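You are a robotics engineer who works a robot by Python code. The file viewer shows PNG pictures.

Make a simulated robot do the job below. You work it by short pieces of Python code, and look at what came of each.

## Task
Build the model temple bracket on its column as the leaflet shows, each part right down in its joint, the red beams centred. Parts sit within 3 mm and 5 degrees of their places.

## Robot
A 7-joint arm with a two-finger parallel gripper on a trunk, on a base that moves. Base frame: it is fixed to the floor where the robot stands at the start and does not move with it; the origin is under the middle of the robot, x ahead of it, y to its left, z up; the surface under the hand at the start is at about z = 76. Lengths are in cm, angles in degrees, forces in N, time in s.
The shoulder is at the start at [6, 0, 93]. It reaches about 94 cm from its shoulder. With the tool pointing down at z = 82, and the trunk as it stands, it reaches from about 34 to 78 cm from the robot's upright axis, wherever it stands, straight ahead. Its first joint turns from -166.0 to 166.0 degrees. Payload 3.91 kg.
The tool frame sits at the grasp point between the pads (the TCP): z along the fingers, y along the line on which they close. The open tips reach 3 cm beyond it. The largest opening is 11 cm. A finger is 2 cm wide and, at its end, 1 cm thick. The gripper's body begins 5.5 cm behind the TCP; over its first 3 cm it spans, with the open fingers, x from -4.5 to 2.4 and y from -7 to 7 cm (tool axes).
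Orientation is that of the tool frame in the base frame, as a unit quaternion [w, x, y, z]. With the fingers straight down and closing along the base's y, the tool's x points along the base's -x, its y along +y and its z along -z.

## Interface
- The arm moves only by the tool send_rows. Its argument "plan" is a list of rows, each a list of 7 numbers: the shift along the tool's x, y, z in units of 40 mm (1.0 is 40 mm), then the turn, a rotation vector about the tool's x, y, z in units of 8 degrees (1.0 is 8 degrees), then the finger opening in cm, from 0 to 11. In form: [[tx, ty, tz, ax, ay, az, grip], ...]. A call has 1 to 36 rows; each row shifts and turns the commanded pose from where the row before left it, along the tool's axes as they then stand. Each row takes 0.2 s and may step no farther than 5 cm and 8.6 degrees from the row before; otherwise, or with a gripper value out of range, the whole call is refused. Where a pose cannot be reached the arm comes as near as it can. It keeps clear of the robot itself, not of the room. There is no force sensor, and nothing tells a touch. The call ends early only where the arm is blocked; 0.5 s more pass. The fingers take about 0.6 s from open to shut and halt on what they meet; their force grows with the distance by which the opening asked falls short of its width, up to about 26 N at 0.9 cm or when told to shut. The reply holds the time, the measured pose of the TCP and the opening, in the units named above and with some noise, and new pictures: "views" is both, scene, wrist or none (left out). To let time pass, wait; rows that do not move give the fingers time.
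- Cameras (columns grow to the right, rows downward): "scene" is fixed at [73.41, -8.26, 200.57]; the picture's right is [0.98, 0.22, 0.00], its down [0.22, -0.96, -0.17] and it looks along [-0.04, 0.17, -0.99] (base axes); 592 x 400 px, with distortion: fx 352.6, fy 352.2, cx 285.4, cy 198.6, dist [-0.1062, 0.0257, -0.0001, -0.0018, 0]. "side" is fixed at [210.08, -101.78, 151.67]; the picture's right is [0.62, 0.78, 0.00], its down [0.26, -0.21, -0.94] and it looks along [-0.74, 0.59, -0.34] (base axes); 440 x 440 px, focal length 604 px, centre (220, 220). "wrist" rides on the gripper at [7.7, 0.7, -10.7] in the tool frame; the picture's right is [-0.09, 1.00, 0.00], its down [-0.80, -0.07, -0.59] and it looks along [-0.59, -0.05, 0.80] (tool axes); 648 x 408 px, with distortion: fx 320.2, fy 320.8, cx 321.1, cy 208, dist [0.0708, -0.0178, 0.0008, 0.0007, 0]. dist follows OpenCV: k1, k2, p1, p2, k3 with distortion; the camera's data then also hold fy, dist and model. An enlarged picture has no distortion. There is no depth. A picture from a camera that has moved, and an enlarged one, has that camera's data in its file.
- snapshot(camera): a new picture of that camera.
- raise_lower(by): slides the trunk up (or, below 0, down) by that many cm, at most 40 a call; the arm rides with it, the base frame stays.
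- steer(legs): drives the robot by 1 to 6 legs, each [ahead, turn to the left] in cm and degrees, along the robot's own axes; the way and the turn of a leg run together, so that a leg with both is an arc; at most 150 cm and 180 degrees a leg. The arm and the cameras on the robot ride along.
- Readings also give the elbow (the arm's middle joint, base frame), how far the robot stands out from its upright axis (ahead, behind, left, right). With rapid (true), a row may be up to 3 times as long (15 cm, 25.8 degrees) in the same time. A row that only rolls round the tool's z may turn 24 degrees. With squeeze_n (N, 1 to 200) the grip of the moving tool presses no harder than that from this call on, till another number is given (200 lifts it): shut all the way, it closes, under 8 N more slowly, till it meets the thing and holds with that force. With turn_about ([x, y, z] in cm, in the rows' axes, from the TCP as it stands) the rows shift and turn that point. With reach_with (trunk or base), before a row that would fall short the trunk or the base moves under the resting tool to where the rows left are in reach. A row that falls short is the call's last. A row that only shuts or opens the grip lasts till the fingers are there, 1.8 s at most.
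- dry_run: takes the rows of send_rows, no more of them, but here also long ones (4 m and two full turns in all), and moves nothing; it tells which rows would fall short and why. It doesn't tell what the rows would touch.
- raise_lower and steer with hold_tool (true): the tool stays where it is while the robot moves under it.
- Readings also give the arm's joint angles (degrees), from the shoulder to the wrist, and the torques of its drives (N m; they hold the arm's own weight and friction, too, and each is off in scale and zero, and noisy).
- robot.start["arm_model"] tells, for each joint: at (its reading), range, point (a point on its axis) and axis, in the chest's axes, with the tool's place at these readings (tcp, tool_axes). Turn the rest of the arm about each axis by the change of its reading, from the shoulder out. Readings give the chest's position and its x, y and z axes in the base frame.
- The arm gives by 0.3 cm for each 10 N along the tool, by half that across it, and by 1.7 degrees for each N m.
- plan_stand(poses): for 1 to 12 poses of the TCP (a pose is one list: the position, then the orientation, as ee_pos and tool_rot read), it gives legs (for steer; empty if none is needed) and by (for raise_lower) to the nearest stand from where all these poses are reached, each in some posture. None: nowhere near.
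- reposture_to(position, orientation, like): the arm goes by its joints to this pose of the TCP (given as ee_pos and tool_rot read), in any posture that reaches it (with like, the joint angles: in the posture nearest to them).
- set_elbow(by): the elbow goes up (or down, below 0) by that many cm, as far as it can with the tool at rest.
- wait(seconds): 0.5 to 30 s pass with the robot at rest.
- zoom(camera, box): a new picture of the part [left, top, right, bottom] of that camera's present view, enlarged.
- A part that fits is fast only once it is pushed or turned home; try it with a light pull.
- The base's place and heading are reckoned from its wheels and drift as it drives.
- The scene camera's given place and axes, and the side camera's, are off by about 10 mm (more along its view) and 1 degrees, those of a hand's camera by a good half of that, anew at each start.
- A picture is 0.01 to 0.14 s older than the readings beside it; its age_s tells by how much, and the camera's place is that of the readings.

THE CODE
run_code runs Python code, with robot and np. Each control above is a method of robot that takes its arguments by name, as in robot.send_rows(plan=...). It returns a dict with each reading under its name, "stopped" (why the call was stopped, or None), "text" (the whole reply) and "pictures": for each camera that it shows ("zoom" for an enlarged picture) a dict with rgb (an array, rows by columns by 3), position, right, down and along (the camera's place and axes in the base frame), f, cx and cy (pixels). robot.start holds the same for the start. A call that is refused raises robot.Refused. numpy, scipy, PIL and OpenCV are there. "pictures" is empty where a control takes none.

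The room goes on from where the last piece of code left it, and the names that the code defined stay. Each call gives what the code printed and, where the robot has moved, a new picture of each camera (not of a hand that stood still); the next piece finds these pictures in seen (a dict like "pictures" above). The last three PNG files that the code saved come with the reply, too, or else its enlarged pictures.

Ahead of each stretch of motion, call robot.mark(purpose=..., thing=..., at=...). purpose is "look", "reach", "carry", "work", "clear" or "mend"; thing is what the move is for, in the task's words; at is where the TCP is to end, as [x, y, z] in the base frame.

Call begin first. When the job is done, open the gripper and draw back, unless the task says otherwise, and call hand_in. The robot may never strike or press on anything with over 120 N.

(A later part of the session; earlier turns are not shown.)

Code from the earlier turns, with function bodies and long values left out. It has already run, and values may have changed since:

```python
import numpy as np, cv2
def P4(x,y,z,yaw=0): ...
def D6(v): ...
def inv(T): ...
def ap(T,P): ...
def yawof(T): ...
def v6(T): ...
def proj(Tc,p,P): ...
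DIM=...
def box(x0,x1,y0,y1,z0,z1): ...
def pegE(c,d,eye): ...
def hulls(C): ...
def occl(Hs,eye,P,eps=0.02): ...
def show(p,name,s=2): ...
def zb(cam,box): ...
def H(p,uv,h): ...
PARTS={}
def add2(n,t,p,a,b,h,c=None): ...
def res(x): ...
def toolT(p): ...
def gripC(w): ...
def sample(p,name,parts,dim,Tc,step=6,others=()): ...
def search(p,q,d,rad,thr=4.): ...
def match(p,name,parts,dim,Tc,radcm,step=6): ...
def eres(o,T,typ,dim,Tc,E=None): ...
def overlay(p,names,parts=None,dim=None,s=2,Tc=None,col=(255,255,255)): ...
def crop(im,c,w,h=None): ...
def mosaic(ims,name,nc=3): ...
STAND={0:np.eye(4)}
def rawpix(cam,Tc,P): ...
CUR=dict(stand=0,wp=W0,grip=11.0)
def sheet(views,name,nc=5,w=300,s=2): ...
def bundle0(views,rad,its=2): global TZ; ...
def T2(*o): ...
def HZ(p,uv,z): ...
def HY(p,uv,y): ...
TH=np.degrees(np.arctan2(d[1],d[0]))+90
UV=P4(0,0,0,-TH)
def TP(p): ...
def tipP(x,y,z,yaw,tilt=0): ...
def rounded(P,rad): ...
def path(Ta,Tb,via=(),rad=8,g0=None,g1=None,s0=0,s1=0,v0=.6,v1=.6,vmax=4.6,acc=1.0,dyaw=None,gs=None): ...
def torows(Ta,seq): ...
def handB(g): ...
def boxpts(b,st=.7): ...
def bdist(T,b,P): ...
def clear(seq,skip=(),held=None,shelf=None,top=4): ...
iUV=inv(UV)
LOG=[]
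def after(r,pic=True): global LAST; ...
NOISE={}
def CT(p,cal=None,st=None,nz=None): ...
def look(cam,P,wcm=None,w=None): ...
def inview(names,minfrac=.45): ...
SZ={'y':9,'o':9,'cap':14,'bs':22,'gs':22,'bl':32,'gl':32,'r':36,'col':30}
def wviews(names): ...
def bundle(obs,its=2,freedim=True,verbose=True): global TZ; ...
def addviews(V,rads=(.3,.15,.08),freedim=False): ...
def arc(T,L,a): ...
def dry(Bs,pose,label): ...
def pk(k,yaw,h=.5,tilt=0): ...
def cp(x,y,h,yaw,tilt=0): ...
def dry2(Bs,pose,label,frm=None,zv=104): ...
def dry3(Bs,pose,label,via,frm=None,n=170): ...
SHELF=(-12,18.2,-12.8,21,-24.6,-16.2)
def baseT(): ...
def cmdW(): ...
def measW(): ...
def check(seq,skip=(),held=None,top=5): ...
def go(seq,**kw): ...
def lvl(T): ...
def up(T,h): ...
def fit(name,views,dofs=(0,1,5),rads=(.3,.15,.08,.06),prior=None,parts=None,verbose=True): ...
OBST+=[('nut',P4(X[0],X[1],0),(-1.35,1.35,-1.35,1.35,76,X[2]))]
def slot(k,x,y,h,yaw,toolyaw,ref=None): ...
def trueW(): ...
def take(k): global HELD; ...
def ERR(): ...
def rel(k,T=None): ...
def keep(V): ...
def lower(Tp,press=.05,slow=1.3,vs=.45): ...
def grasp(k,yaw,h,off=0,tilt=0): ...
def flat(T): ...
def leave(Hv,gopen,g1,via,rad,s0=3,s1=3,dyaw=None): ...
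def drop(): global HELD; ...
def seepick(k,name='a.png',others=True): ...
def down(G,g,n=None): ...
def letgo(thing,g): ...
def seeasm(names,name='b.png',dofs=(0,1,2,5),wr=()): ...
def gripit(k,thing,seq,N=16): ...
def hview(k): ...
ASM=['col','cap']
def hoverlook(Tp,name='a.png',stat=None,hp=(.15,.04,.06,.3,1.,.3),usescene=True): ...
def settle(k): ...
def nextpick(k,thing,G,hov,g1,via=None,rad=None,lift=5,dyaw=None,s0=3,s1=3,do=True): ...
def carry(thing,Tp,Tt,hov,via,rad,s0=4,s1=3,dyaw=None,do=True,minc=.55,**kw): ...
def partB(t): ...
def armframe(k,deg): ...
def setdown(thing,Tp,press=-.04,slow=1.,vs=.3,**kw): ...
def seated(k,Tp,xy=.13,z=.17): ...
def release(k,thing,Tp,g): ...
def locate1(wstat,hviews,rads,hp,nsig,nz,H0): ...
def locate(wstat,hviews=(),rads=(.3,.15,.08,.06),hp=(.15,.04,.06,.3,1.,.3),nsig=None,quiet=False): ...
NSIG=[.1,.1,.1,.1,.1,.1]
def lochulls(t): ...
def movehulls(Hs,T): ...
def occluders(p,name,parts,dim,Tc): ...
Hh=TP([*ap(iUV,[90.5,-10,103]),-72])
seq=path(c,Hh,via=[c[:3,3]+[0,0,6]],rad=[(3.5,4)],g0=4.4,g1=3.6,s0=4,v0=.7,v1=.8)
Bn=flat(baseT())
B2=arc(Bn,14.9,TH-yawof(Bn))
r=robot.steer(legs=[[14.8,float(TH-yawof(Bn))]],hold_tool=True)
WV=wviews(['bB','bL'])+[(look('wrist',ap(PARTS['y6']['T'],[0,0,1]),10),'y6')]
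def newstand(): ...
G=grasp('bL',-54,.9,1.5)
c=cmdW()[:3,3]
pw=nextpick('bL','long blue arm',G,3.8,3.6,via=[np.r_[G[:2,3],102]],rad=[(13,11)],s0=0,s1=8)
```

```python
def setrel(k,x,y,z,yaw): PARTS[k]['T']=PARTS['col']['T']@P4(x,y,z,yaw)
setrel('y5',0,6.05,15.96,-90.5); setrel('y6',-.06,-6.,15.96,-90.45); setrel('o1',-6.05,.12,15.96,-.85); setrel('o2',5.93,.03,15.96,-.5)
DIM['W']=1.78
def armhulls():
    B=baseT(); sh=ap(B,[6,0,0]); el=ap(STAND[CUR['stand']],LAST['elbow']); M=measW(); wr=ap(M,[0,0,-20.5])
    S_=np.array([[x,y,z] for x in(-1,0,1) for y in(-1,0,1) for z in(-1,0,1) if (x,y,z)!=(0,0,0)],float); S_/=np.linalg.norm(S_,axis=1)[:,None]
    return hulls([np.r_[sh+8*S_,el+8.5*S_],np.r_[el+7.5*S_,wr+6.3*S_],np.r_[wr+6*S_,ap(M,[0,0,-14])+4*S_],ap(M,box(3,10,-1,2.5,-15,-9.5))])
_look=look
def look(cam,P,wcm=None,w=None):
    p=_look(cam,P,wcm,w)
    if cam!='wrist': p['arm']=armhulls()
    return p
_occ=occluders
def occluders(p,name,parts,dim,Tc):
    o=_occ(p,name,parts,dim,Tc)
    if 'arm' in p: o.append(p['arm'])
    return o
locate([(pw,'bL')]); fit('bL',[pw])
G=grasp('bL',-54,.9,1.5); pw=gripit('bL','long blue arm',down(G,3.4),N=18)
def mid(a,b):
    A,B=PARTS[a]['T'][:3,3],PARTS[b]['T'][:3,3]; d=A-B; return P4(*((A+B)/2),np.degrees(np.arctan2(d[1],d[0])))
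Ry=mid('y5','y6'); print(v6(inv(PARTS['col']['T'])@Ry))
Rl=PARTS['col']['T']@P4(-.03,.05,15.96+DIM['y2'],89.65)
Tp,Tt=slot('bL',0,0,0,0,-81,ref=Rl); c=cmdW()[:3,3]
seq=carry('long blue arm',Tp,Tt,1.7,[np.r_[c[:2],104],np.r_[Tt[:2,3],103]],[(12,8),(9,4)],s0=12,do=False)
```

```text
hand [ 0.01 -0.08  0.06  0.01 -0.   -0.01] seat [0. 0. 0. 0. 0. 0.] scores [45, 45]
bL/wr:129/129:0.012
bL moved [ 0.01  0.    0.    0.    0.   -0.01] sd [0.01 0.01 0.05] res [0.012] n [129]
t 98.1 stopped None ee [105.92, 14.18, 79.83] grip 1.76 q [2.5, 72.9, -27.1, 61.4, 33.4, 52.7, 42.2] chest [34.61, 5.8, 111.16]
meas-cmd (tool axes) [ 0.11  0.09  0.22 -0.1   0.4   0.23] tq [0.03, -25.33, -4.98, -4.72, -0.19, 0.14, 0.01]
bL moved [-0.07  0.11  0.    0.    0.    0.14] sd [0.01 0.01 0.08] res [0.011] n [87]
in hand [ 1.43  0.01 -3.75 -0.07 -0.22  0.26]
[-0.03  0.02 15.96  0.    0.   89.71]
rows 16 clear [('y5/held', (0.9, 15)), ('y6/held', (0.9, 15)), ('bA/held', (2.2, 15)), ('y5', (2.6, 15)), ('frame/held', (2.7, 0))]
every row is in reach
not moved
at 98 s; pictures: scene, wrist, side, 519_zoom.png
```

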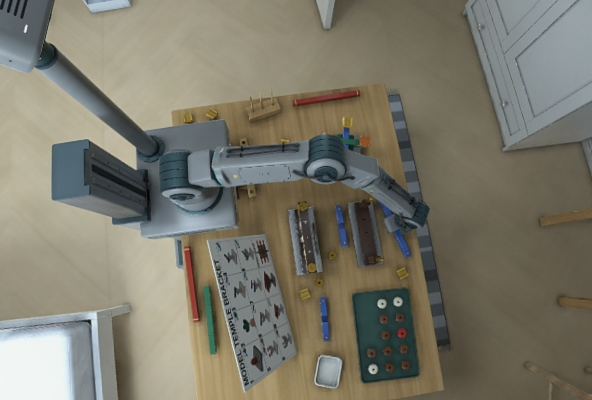

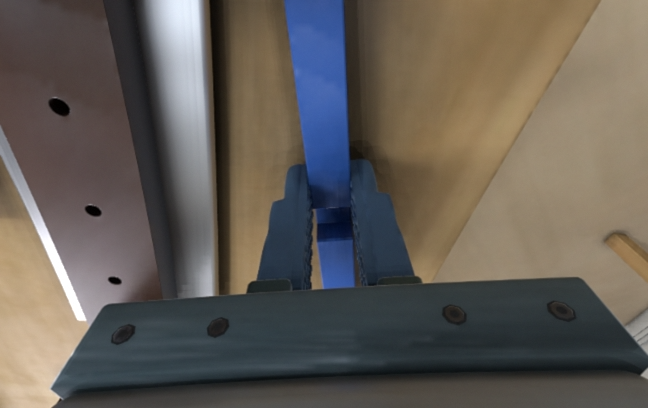

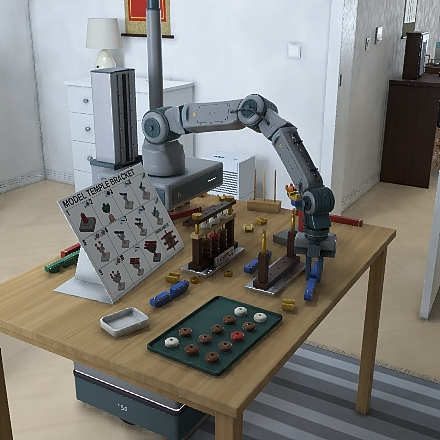

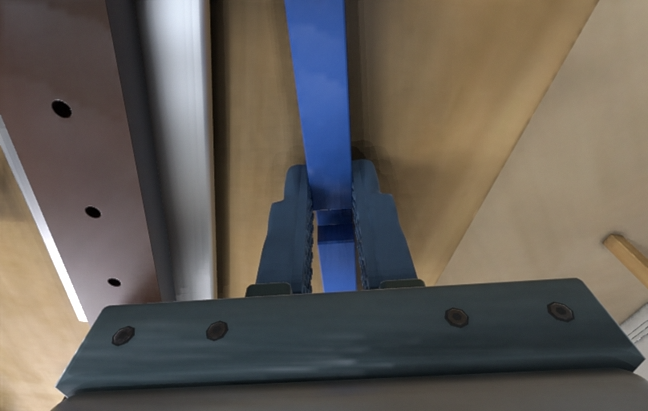

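```python
_clear=clear
def dense(seq,n=3):
    out=[seq[0]]
    for (A,g),(B,h) in zip(seq[:-1],seq[1:]):
        d=v6(inv(A)@B); out+=[(A@D6(d*f),g+(h-g)*f) for f in np.linspace(0,1,n+1)[1:]]
    return out
def clear(seq,skip=(),held=None,shelf=None,top=4):
    return [(k,(d,round(i/3,1))) for k,(d,i) in _clear(dense(seq),skip,held,shelf,top)]
out=carry('long blue arm',Tp,Tt,1.7,[np.r_[c[:2],104],np.r_[Tt[:2,3],103]],[(12,8),(9,4)],s0=12,hp=(.2,.04,.15,.3,1.,.3))
```

```text
rows 16 clear [('y5/held', (0.9, 15.0)), ('y6/held', (0.9, 15.0)), ('bA/held', (2.2, 15.0)), ('y5', (2.6, 15.0)), ('frame/held', (2.7, 0.7))]
every row is in reach
t 101.8 stopped None ee [82.33, 35.99, 98.71] grip 1.76 q [-41.8, 37.7, -39.6, 103.9, 31.5, 49.5, 90.3] chest [34.59, 5.81, 111.12]
meas-cmd (tool axes) [ 0.16  0.09 -0.11 -0.11  0.49  0.3 ] tq [0.35, -18.13, -5.25, -5.07, -0.1, 0.03, 0.04]
hand [-0.16 -0.11  0.05 -0.04 -0.03 -0.1 ] seat [-0.11 -0.01  0.21 -0.05  0.05  0.15] scores [427, 428]
o1/wr:380/393:0.013 y3/wr:401/432:0.014 r1/wr:34/37:0.009 gS/wr:42/43:0.023 y4/wr:341/367:0.015 y5/wr:116/116:0.007 col/wr:83/83:0.008 o2/wr:377/392:0.009 bL/wr:88/88:0.015 bL/si:174/175:0.016 bL/sc:110/110:0.010
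bL vs slot [ 0.07 -0.02  1.53  0.2   0.51 -0.36]  on column [-0.05 -0.02 18.75]
at 102 s; pictures: scene, wrist, side, a.png
```

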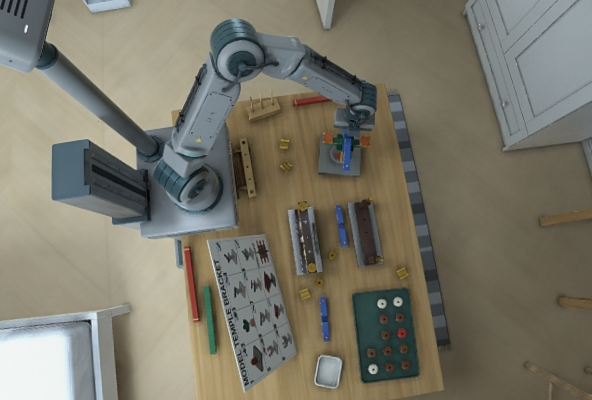

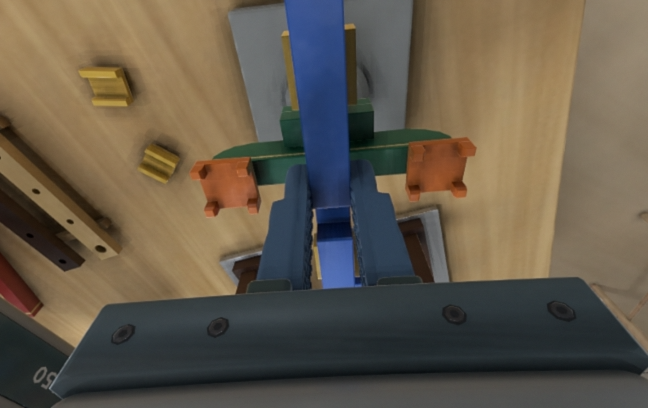

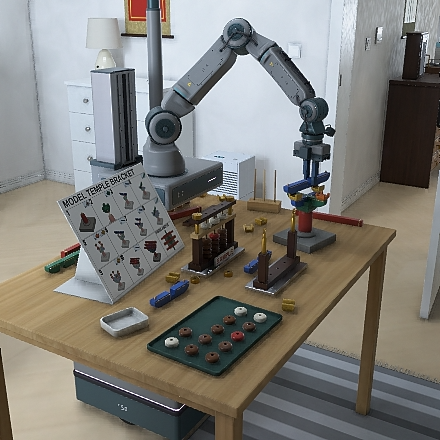

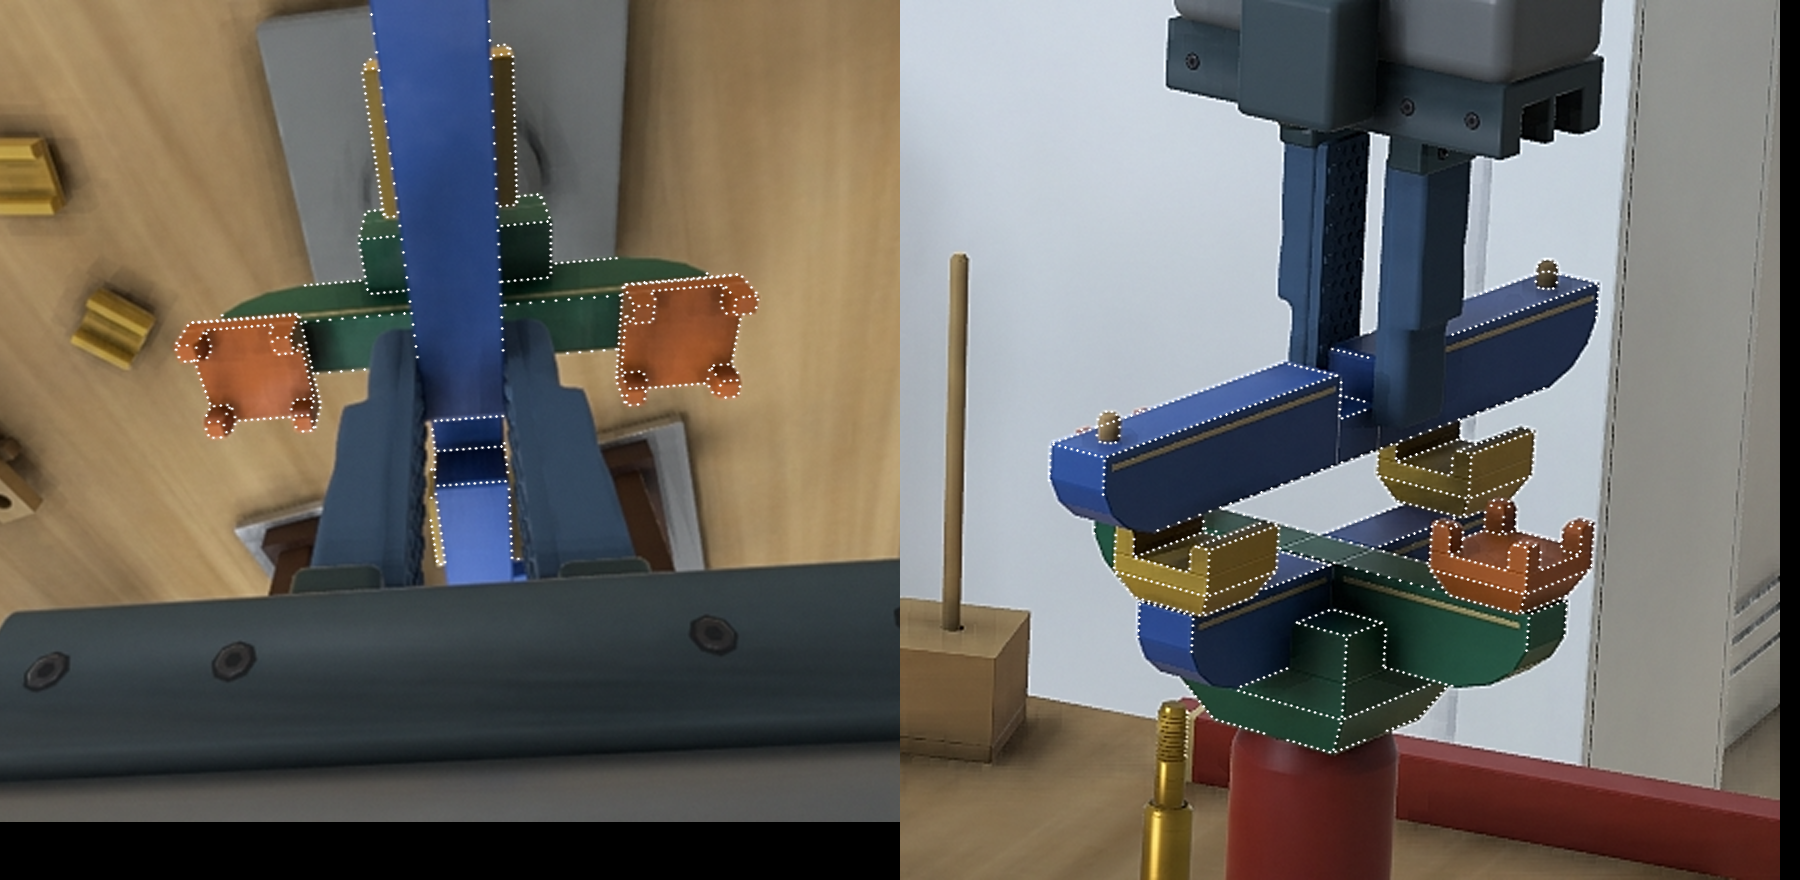

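```python
Rl=PARTS['col']['T']@P4(-.03,.07,15.96+DIM['y2'],89.65); Tp,Tt=slot('bL',0,0,0,0,-81,ref=Rl)
out=setdown('long blue arm',Tp,.02,slow=1.,vs=.3)
```

```text
t 103.0 stopped None ee [82.22, 36.17, 97.04] grip 1.76 q [-41.1, 39.4, -38.5, 103.7, 32.0, 48.6, 89.7] chest [34.59, 5.82, 111.13]
meas-cmd (tool axes) [ 0.15  0.11 -0.23  0.17  0.41  0.05] tq [-0.48, -18.36, -5.06, -4.06, -0.1, -0.15, -0.02]
hand [-0.11 -0.11  0.14 -0.07 -0.02 -0.04] seat [-0.01  0.   -0.01  0.   -0.05 -0.02] scores [392, 392]
o1/wr:383/396:0.012 y3/wr:399/449:0.011 r1/wr:31/31:0.010 y4/wr:355/381:0.014 y5/wr:143/143:0.018 col/wr:84/84:0.005 o2/wr:382/398:0.009 bL/wr:88/88:0.016 bL/si:156/157:0.015 bL/sc:99/102:0.011
bL vs slot [-0.02  0.    0.03 -0.25 -0.12  0.22]  on column [-0.03  0.09 17.25]
at 103 s; pictures: scene, wrist, side, a.png
```

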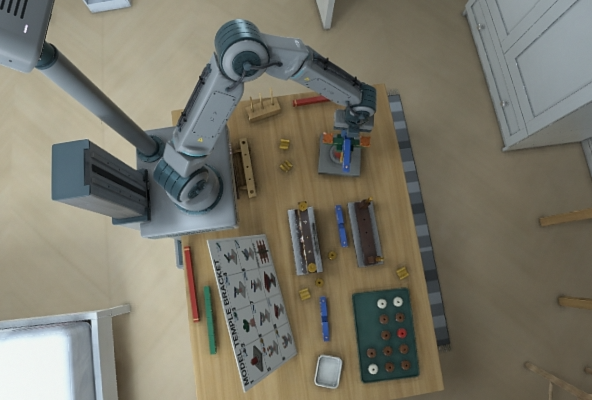

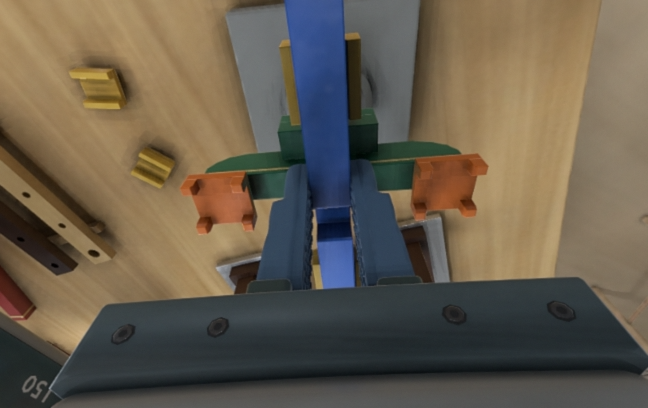

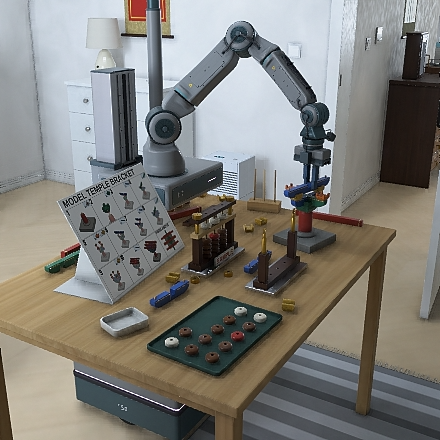

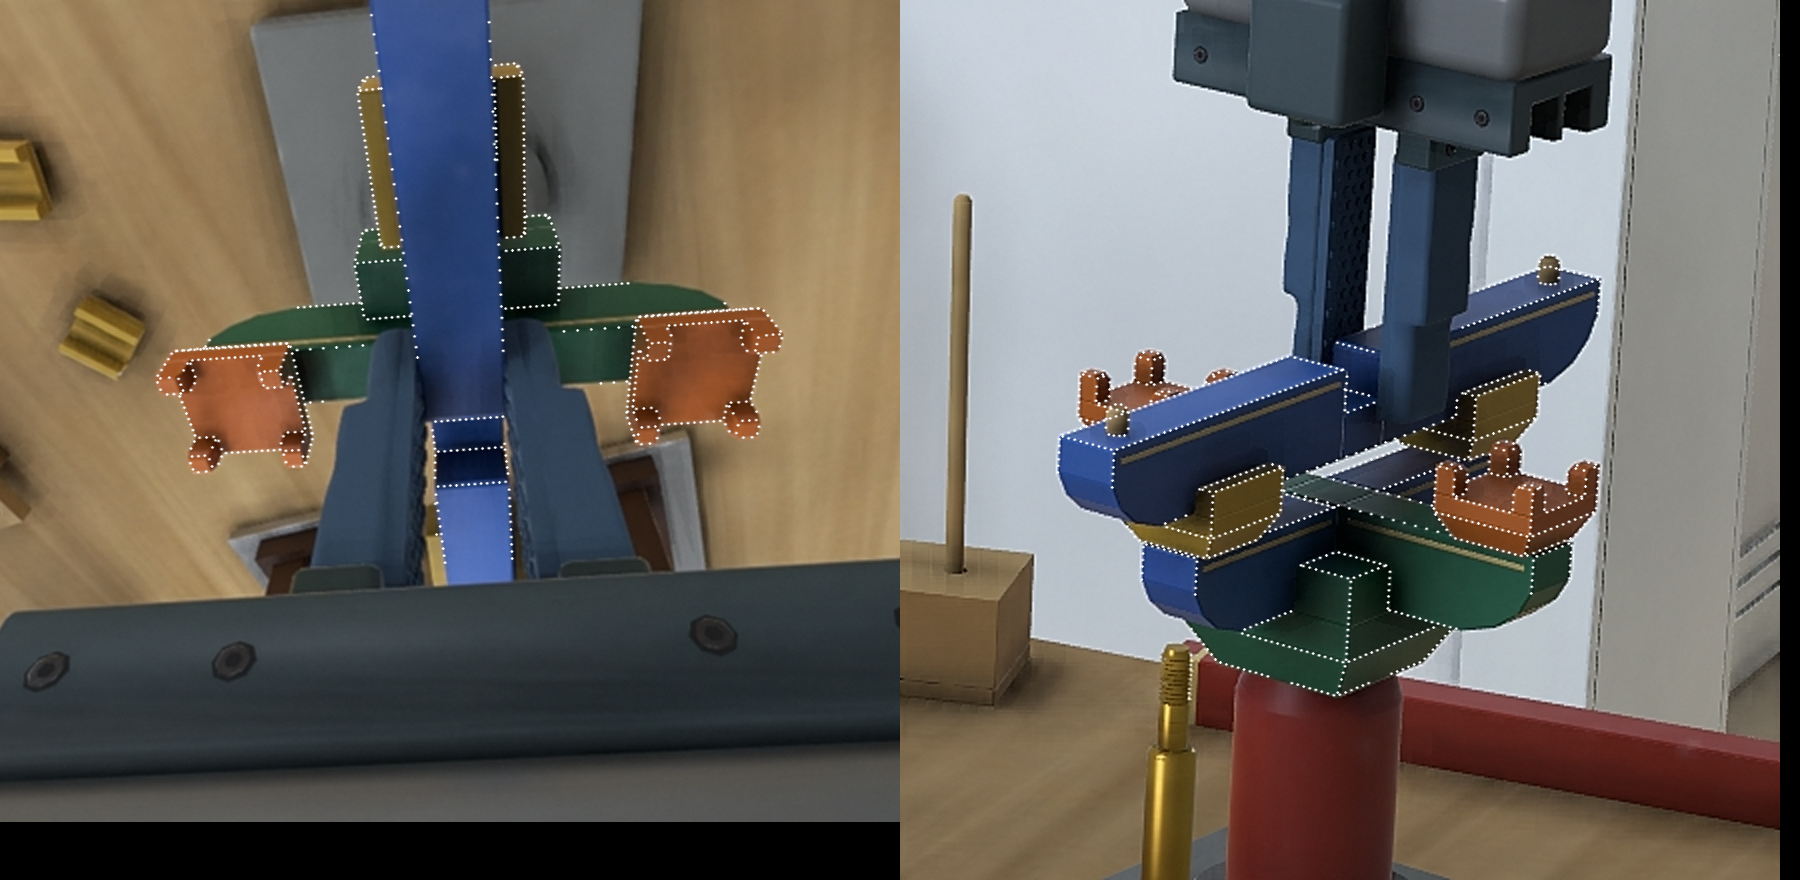

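```python
if release('bL','long blue arm',Tp,3.2):
    G=grasp('bB',-69,1.15,-1.2); c=cmdW()[:3,3]
    seq=nextpick('bB','second short blue arm',G,3.6,3.6,via=[c+[0,0,6.5],np.r_[G[:2,3],103]],rad=[(3.5,8),(10,11)],s1=12,do=False)
```

```text
t 103.6 stopped None ee [82.31, 36.1, 97.02] grip 3.29 q [-41.1, 39.5, -38.5, 103.8, 32.1, 48.4, 89.6] chest [34.6, 5.81, 111.12]
meas-cmd (tool axes) [ 0.12  0.15  0.17  0.1   0.46 -0.04] tq [-0.08, -18.02, -5.09, -4.61, -0.15, 0.02, 0.03]
end clearance [('frame', (0.4, 0.0)), ('postN', (3.0, 0.0)), ('sample', (5.8, 0.0))]
rows 12 clear [('frame', (1.7, 11.0)), ('bB', (2.4, 11.0)), ('postN', (3.0, 11.0)), ('bL', (3.9, 2.3)), ('sample', (5.8, 11.0))]
every row is in reach
at 104 s; pictures: scene, wrist, side
```

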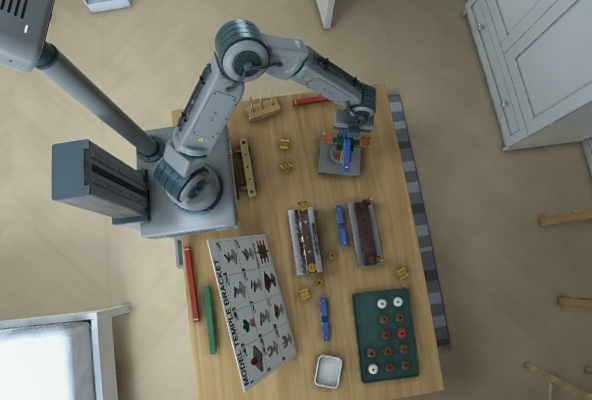

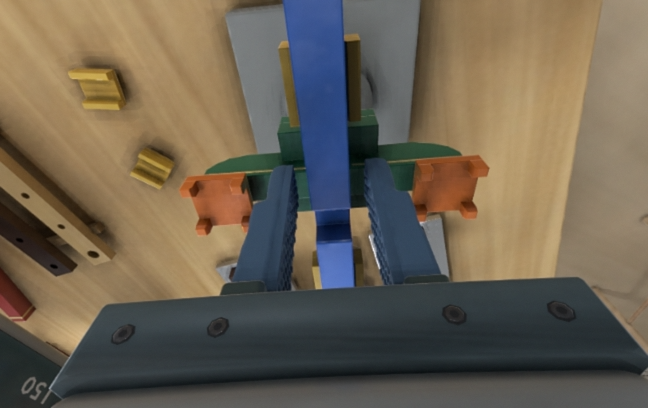

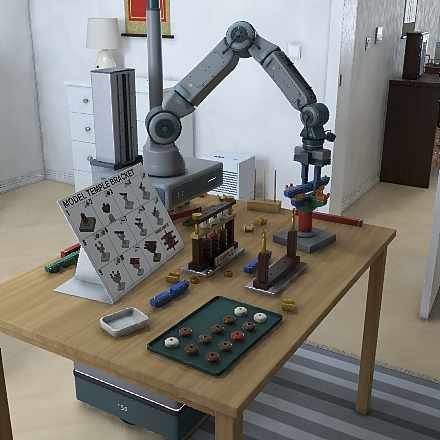

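```python
pw=nextpick('bB','second short blue arm',G,3.6,3.3,via=[c+[0,0,6.5],np.r_[G[:2,3],103]],rad=[(3.5,8),(10,11)],s1=12)
SAVE={k:PARTS[k]['T'].copy() for k in ASM}
seeasm(['bL','o1','o2'])
```

```text
end clearance [('frame', (0.6, 0.0)), ('postN', (3.0, 0.0)), ('sample', (5.8, 0.0))]
rows 12 clear [('frame', (1.8, 11.0)), ('bB', (2.3, 11.0)), ('postN', (3.0, 11.0)), ('bL', (3.9, 2.3)), ('sample', (5.8, 11.0))]
every row is in reach
t 106.9 stopped None ee [88.45, 8.14, 83.55] grip 3.29 q [1.1, 50.2, -25.5, 108.6, 40.9, 30.8, 35.6] chest [34.6, 5.8, 111.13]
meas-cmd (tool axes) [ 0.15  0.01  0.16 -0.06  0.4   0.29] tq [-0.31, -20.38, -4.48, -2.56, -0.12, -0.11, -0.04]
hand [ 0.05 -0.01 -0.01  0.   -0.01  0.  ] seat [0. 0. 0. 0. 0. 0.] scores [49, 49]
bB/wr:202/202:0.008
bB moved [ 0.01 -0.    0.    0.    0.    0.  ] sd [0.01 0.   0.05] res [0.008] n [202]
bL moved [-0.01 -0.02  0.02  0.    0.   -0.03] sd [0.01 0.01 0.01 0.05] res [0.016, 0.009] n [185, 136]
    bL on column [ -0.05   0.11  17.24  -0.    -0.   -90.16]
o1 moved [-0.25  0.34 -0.12  0.    0.    0.39] sd [0.74 0.99 0.38 0.48] res [0.014] n [42]
    o1 on column [-6.3   0.46 15.84  0.    0.   -0.46]
o2 moved [ 0.   -0.   -0.    0.    0.   -0.05] sd [0.01 0.01 0.01 0.27] res [0.018, 0.027] n [95, 64]
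    o2 on column [ 5.93  0.03 15.96  0.    0.   -0.55]
at 107 s; pictures: scene, wrist, side, a.png, b.png
```

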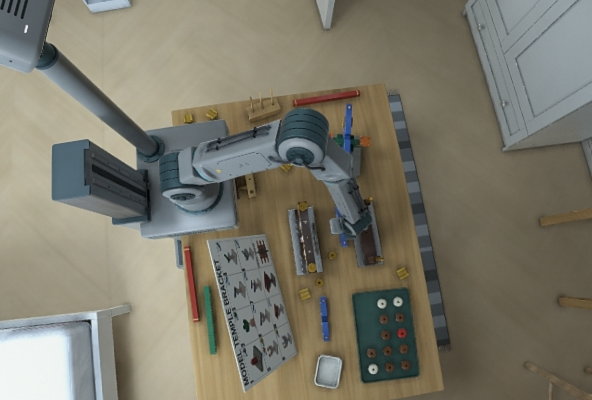

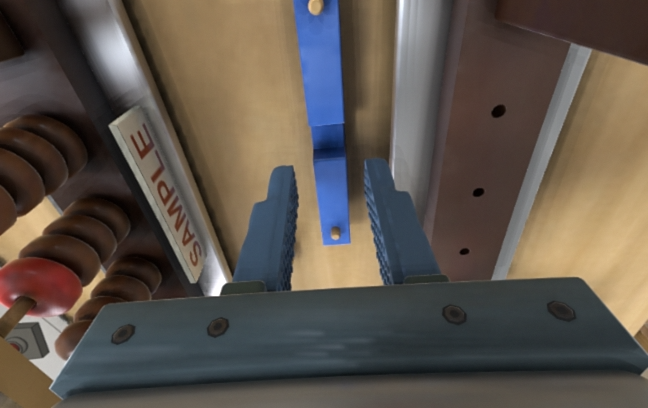

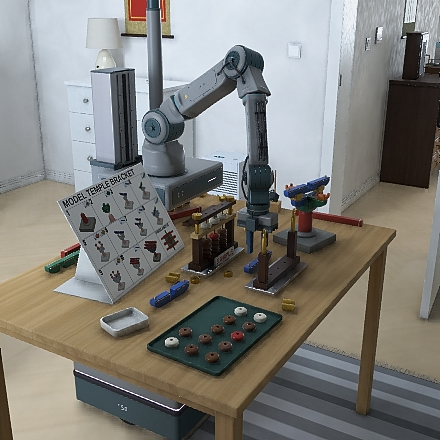

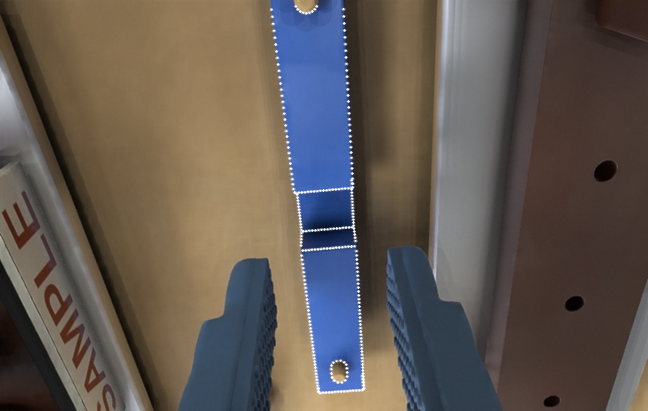

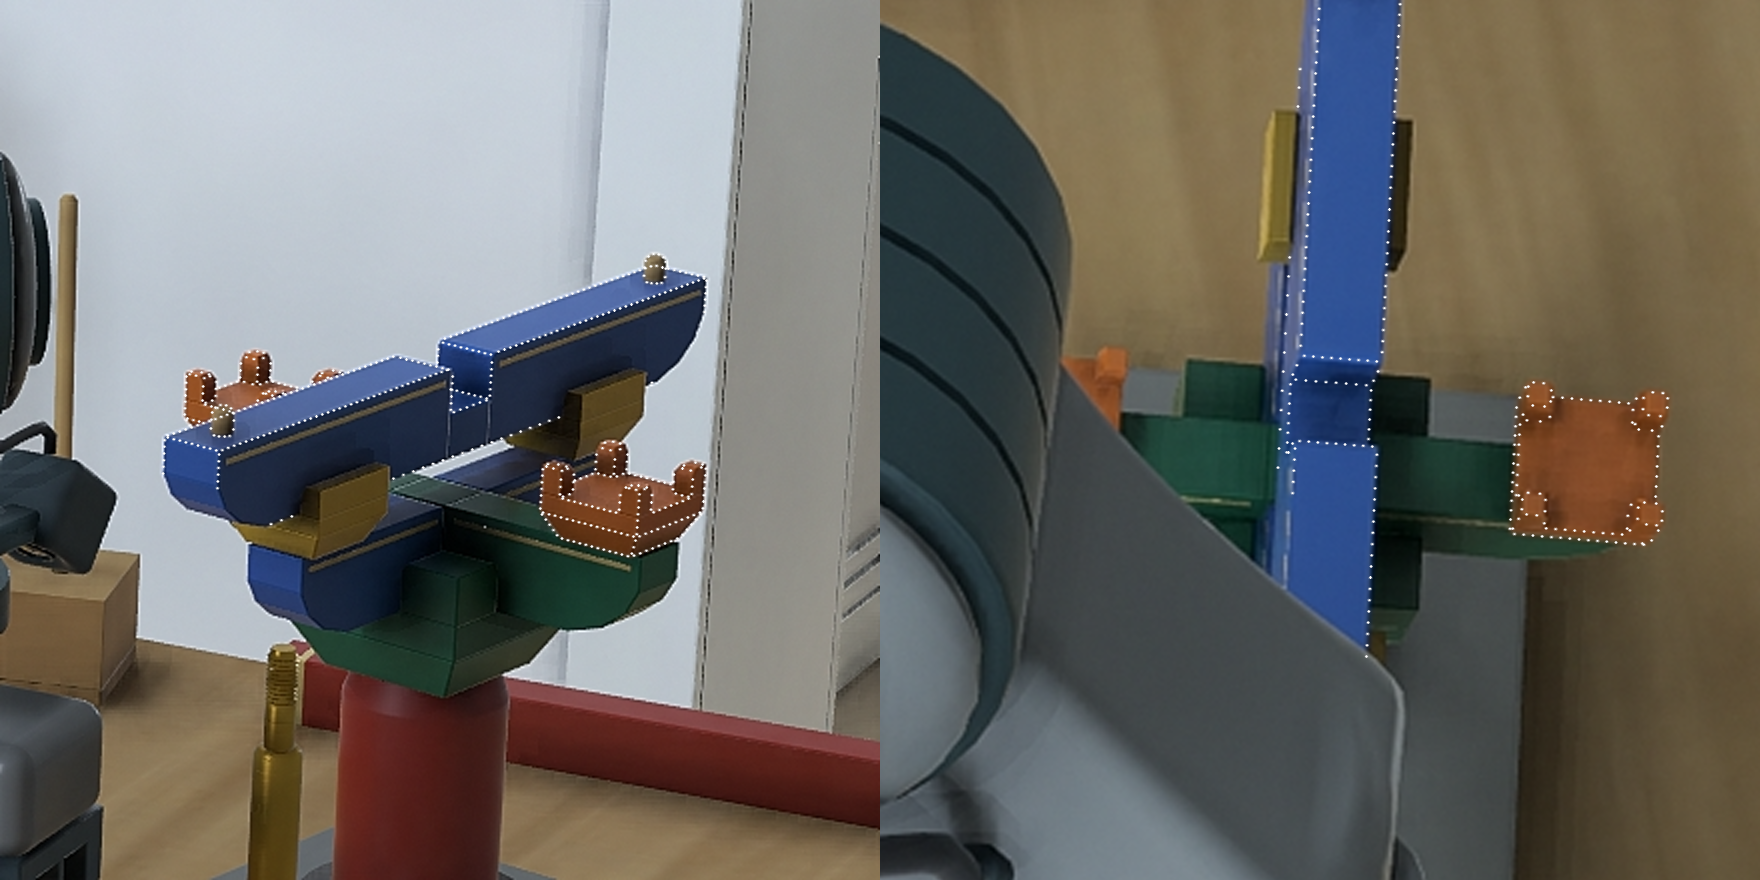

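```python
PARTS['o1']['T']=SAVE['o1']
def seeasm(names,name='b.png',dofs=(0,1,2,5),wr=()):
    cc=np.mean([PARTS[k]['T'][:3,3] for k in names],0)+[0,0,1]
    w=max(12,*[SZ[PARTS[k]['t']]*.75 for k in names])
    ps=look('side',cc,w); pS=look('scene',cc,w*1.7)
    for k in names:
        fit(k,[ps,pS]+list(wr),dofs,rads=(.2,.1,.07),prior=[.06,.06,.04,1,1,1]); print('   ',k,'on column',rel(k).round(2))
    mosaic([overlay(ps,names),crop(overlay(pS,names,s=2),proj(CT(pS),pS,cc)*2,880)],name,2)
G=grasp('bB',-69,1.15,-1.2); pw=gripit('bB','second short blue arm',down(G,3.2),N=18)
Rl=PARTS['col']['T']@P4(-6.05,.13,15.97+DIM['y2'],89.4)
Tp,Tt=slot('bB',0,0,0,0,-81,ref=Rl); c=cmdW()[:3,3]
out=carry('second short blue arm',Tp,Tt,1.7,[np.r_[c[:2],104.5],np.r_[Tt[:2,3],104]],[(10,7),(7,5)],s0=14,hp=(.2,.04,.15,.3,1.,.3))
```

```text
t 109.1 stopped None ee [88.68, 7.87, 80.19] grip 1.74 q [3.1, 54.2, -22.8, 107.3, 42.5, 27.3, 33.8] chest [34.6, 5.8, 111.13]
meas-cmd (tool axes) [ 0.19  0.06 -0.03 -0.04  0.37  0.13] tq [-0.06, -20.4, -4.41, -2.74, -0.17, 0.02, 0.0]
bB moved [-0.01  0.06  0.    0.    0.    0.02] sd [0.01 0.01 0.06] res [0.014] n [136]
in hand [-1.22  0.   -4.33  0.03  0.02 -0.14]
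rows 15 clear [('o1/held', (0.9, 14.0)), ('frame', (2.2, 0.0)), ('gS/held', (2.2, 14.0)), ('frame/held', (2.3, 0.0)), ('o1', (2.3, 14.0))]
every row is in reach
t 112.6 stopped None ee [76.65, 32.59, 99.23] grip 1.74 q [-46.8, 29.7, -41.6, 116.9, 28.5, 43.7, 90.7] chest [34.63, 5.84, 111.13]
meas-cmd (tool axes) [ 0.12  0.02 -0.08 -0.1   0.24  0.1 ] tq [0.44, -15.16, -4.42, -4.55, -0.05, -0.1, -0.03]
hand [-0.04 -0.02  0.08  0.    0.01 -0.03] seat [ 0.03 -0.   -0.06  0.1   0.05  0.1 ] scores [450, 450]
o1/wr:124/124:0.005 y3/wr:370/399:0.013 r1/wr:57/88:0.011 gS/wr:42/42:0.022 y4/wr:350/376:0.011 y6/wr:121/121:0.018 bL/wr:124/135:0.031 cap/wr:195/195:0.012 o2/wr:418/439:0.012 bB/wr:134/134:0.007 bB/si:113/114:0.011 bB/sc:56/56:0.012
bB vs slot [-0.12  0.01  1.77 -0.01  0.29 -0.17]  on column [-6.04  0.25 19.  ]
at 113 s; pictures: scene, wrist, side, a.png
```

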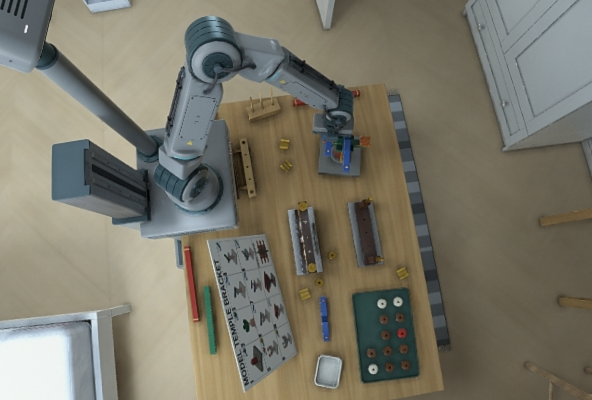

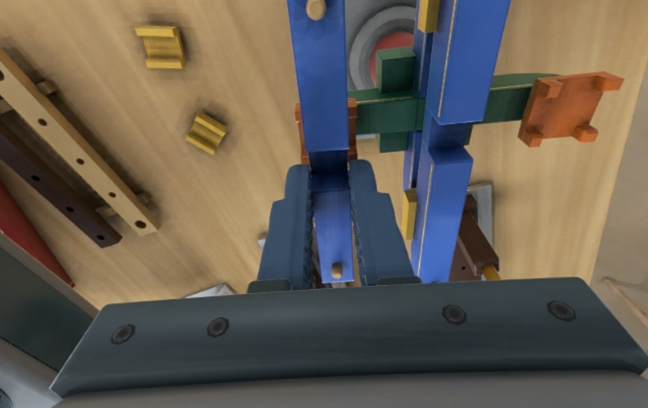

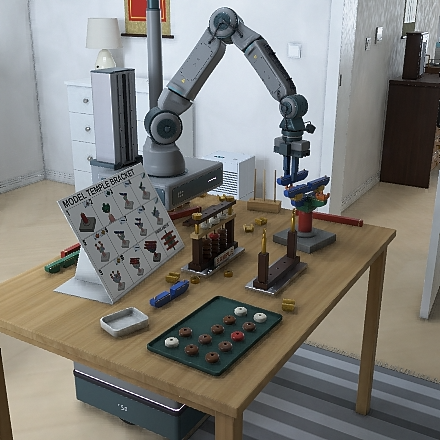

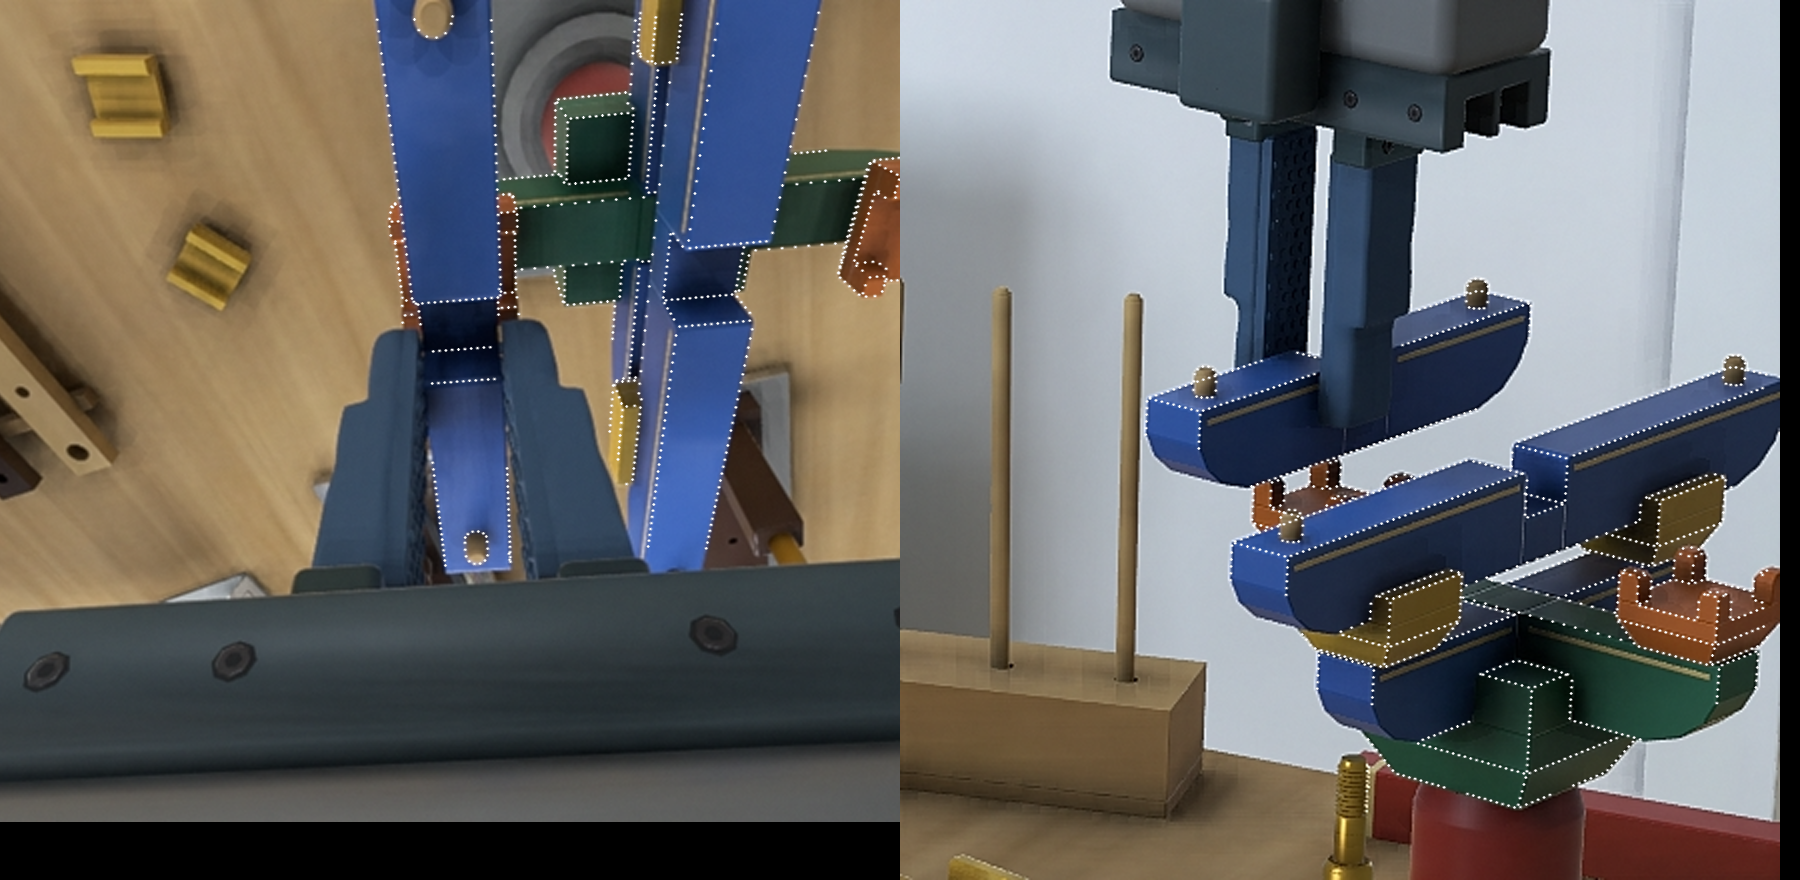

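```python
out=setdown('second short blue arm',Tp,-.01,slow=1.,vs=.3)
```

```text
t 114.0 stopped None ee [76.74, 32.48, 97.49] grip 1.74 q [-45.3, 31.3, -39.9, 117.6, 30.4, 41.5, 89.0] chest [34.63, 5.85, 111.13]
meas-cmd (tool axes) [ 0.25  0.12  0.05 -0.14  0.56  0.23] tq [-0.64, -15.52, -4.6, -4.25, -0.15, 0.04, 0.07]
hand [-0.22 -0.16 -0.09  0.07  0.02 -0.04] seat [ 0.   -0.01 -0.04  0.08 -0.02  0.07] scores [310, 427, 235, 426, 155, 420]
o1/wr:109/109:0.012 y3/wr:382/407:0.010 r1/wr:53/65:0.011 y4/wr:366/392:0.011 y6/wr:124/125:0.016 bL/wr:120/132:0.025 cap/wr:176/177:0.007 o2/wr:414/434:0.011 bB/wr:132/133:0.010 bB/si:89/89:0.015 bB/sc:54/54:0.012
bB vs slot [ 0.02 -0.05  0.09 -0.1   0.32 -0.19]  on column [-6.1   0.11 17.32]
at 114 s; pictures: scene, wrist, side, a.png
```

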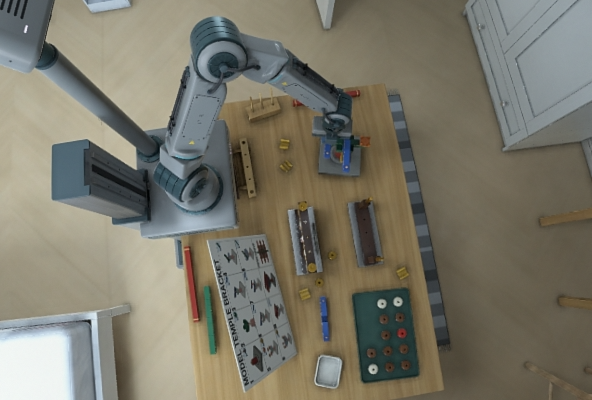

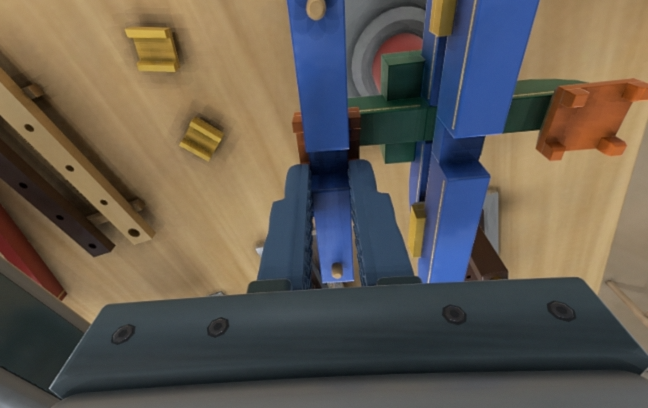

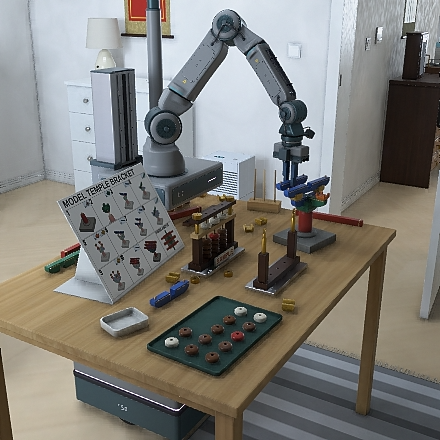

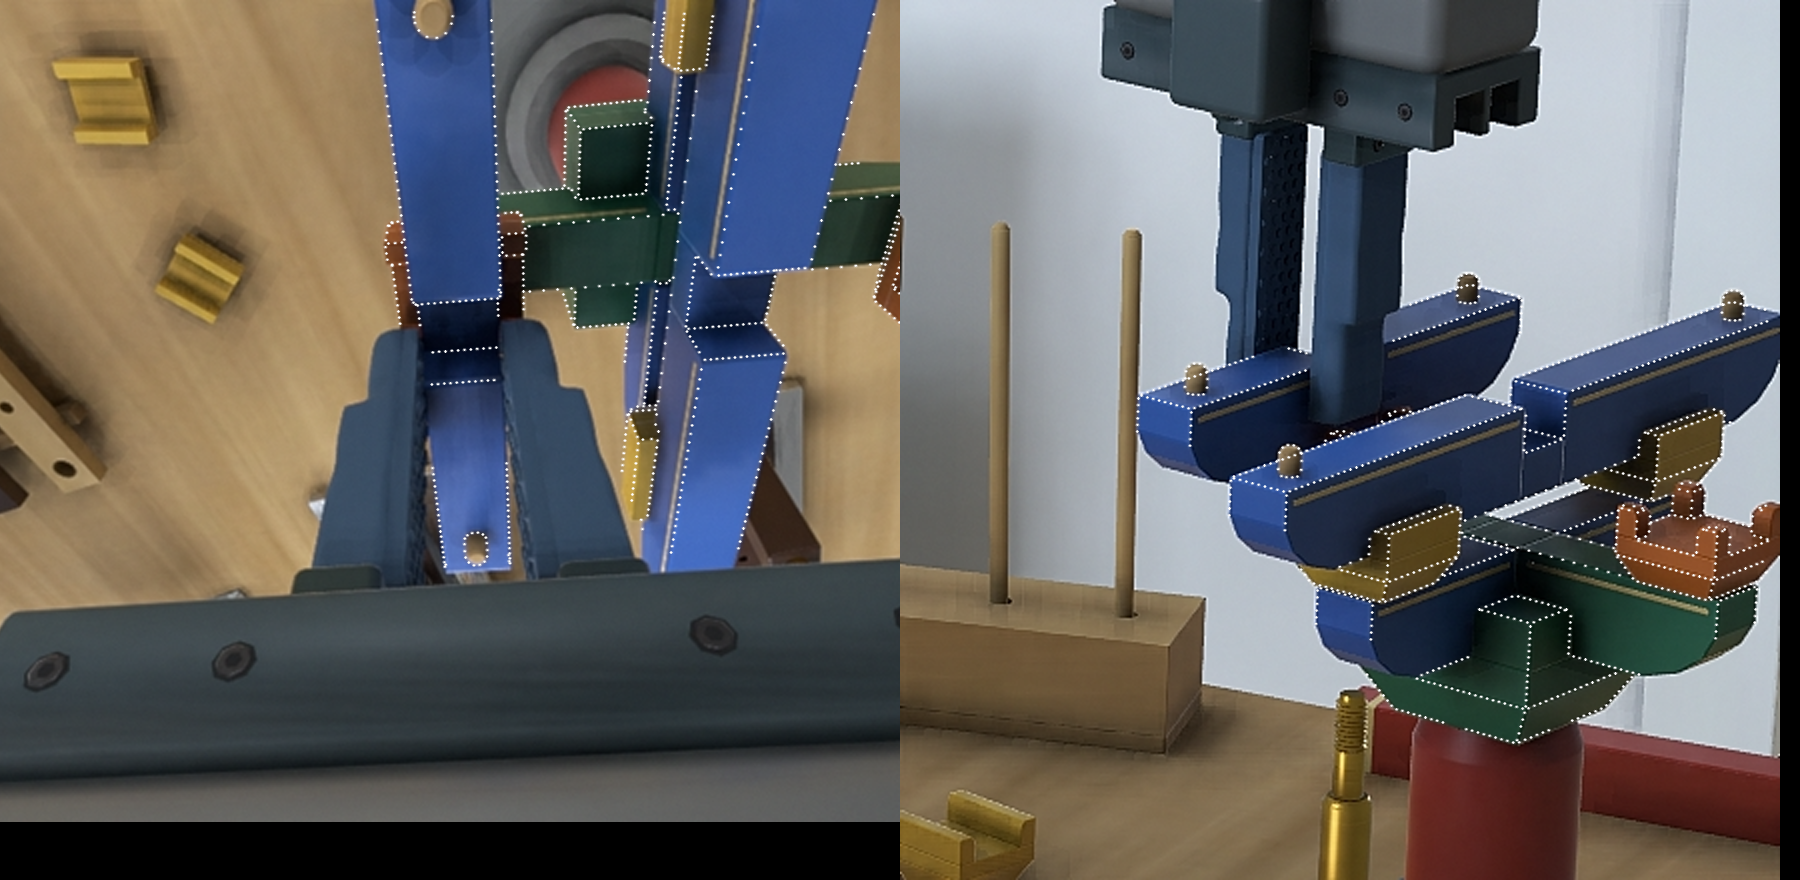

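```python
if release('bB','second short blue arm',Tp,3.1):
    G=grasp('bC',-72,1.15,-1.2); c=cmdW()[:3,3]
    pw=nextpick('bC','third short blue arm',G,3.6,3.5,via=[c+[0,0,6.5],np.r_[G[:2,3],102]],rad=[(3.5,8),(12,12)],s1=8)
    seeasm(['bB','bL','o2'])
```

```text
t 115.0 stopped None ee [76.73, 32.5, 97.5] grip 3.17 q [-45.3, 31.4, -39.9, 117.6, 30.4, 41.5, 89.1] chest [34.63, 5.84, 111.13]
meas-cmd (tool axes) [ 0.27  0.12  0.05 -0.14  0.55  0.22] tq [0.23, -15.48, -4.28, -4.48, -0.16, -0.03, -0.04]
end clearance [('sample', (6.9, 0.0)), ('y7', (7.8, 0.0)), ('leaflet', (8.9, 0.0))]
rows 18 clear [('bC', (2.4, 17.0)), ('bB', (3.9, 0.3)), ('bL', (4.7, 2.0)), ('sample', (5.4, 8.7)), ('o1', (6.2, 0.0))]
every row is in reach
t 119.5 stopped None ee [89.18, -24.08, 83.4] grip 3.48 q [34.4, 61.3, -31.2, 84.7, 39.5, 45.8, 13.1] chest [34.64, 5.82, 111.12]
meas-cmd (tool axes) [ 0.11 -0.01  0.32  0.07  0.47  0.26] tq [-0.63, -23.65, -5.66, -4.0, -0.09, -0.11, -0.06]
hand [-0.   -0.06 -0.07  0.01 -0.02 -0.02] seat [0. 0. 0. 0. 0. 0.] scores [53, 53]
bC/wr:199/200:0.005
bC moved [ 0.    0.    0.    0.    0.   -0.02] sd [0.01 0.   0.04] res [0.004] n [199]
bB moved [-0.04 -0.    0.01  0.    0.    0.16] sd [0.01 0.01 0.01 0.07] res [0.013, 0.013] n [123, 149]
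    bB on column [ -6.1    0.15  17.24  -0.    -0.   -90.63]
bL moved [ 0.01 -0.    0.01  0.    0.   -0.04] sd [0.01 0.01 0.01 0.04] res [0.015, 0.011] n [186, 196]
    bL on column [ -0.05   0.1   17.25  -0.    -0.   -90.19]
o2 moved [-0.02 -0.01  0.    0.    0.   -0.1 ] sd [0.01 0.01 0.01 0.26] res [0.016, 0.023] n [101, 63]
    o2 on column [ 5.91  0.02 15.96  0.    0.   -0.64]
at 119 s; pictures: scene, wrist, side, a.png, b.png
```

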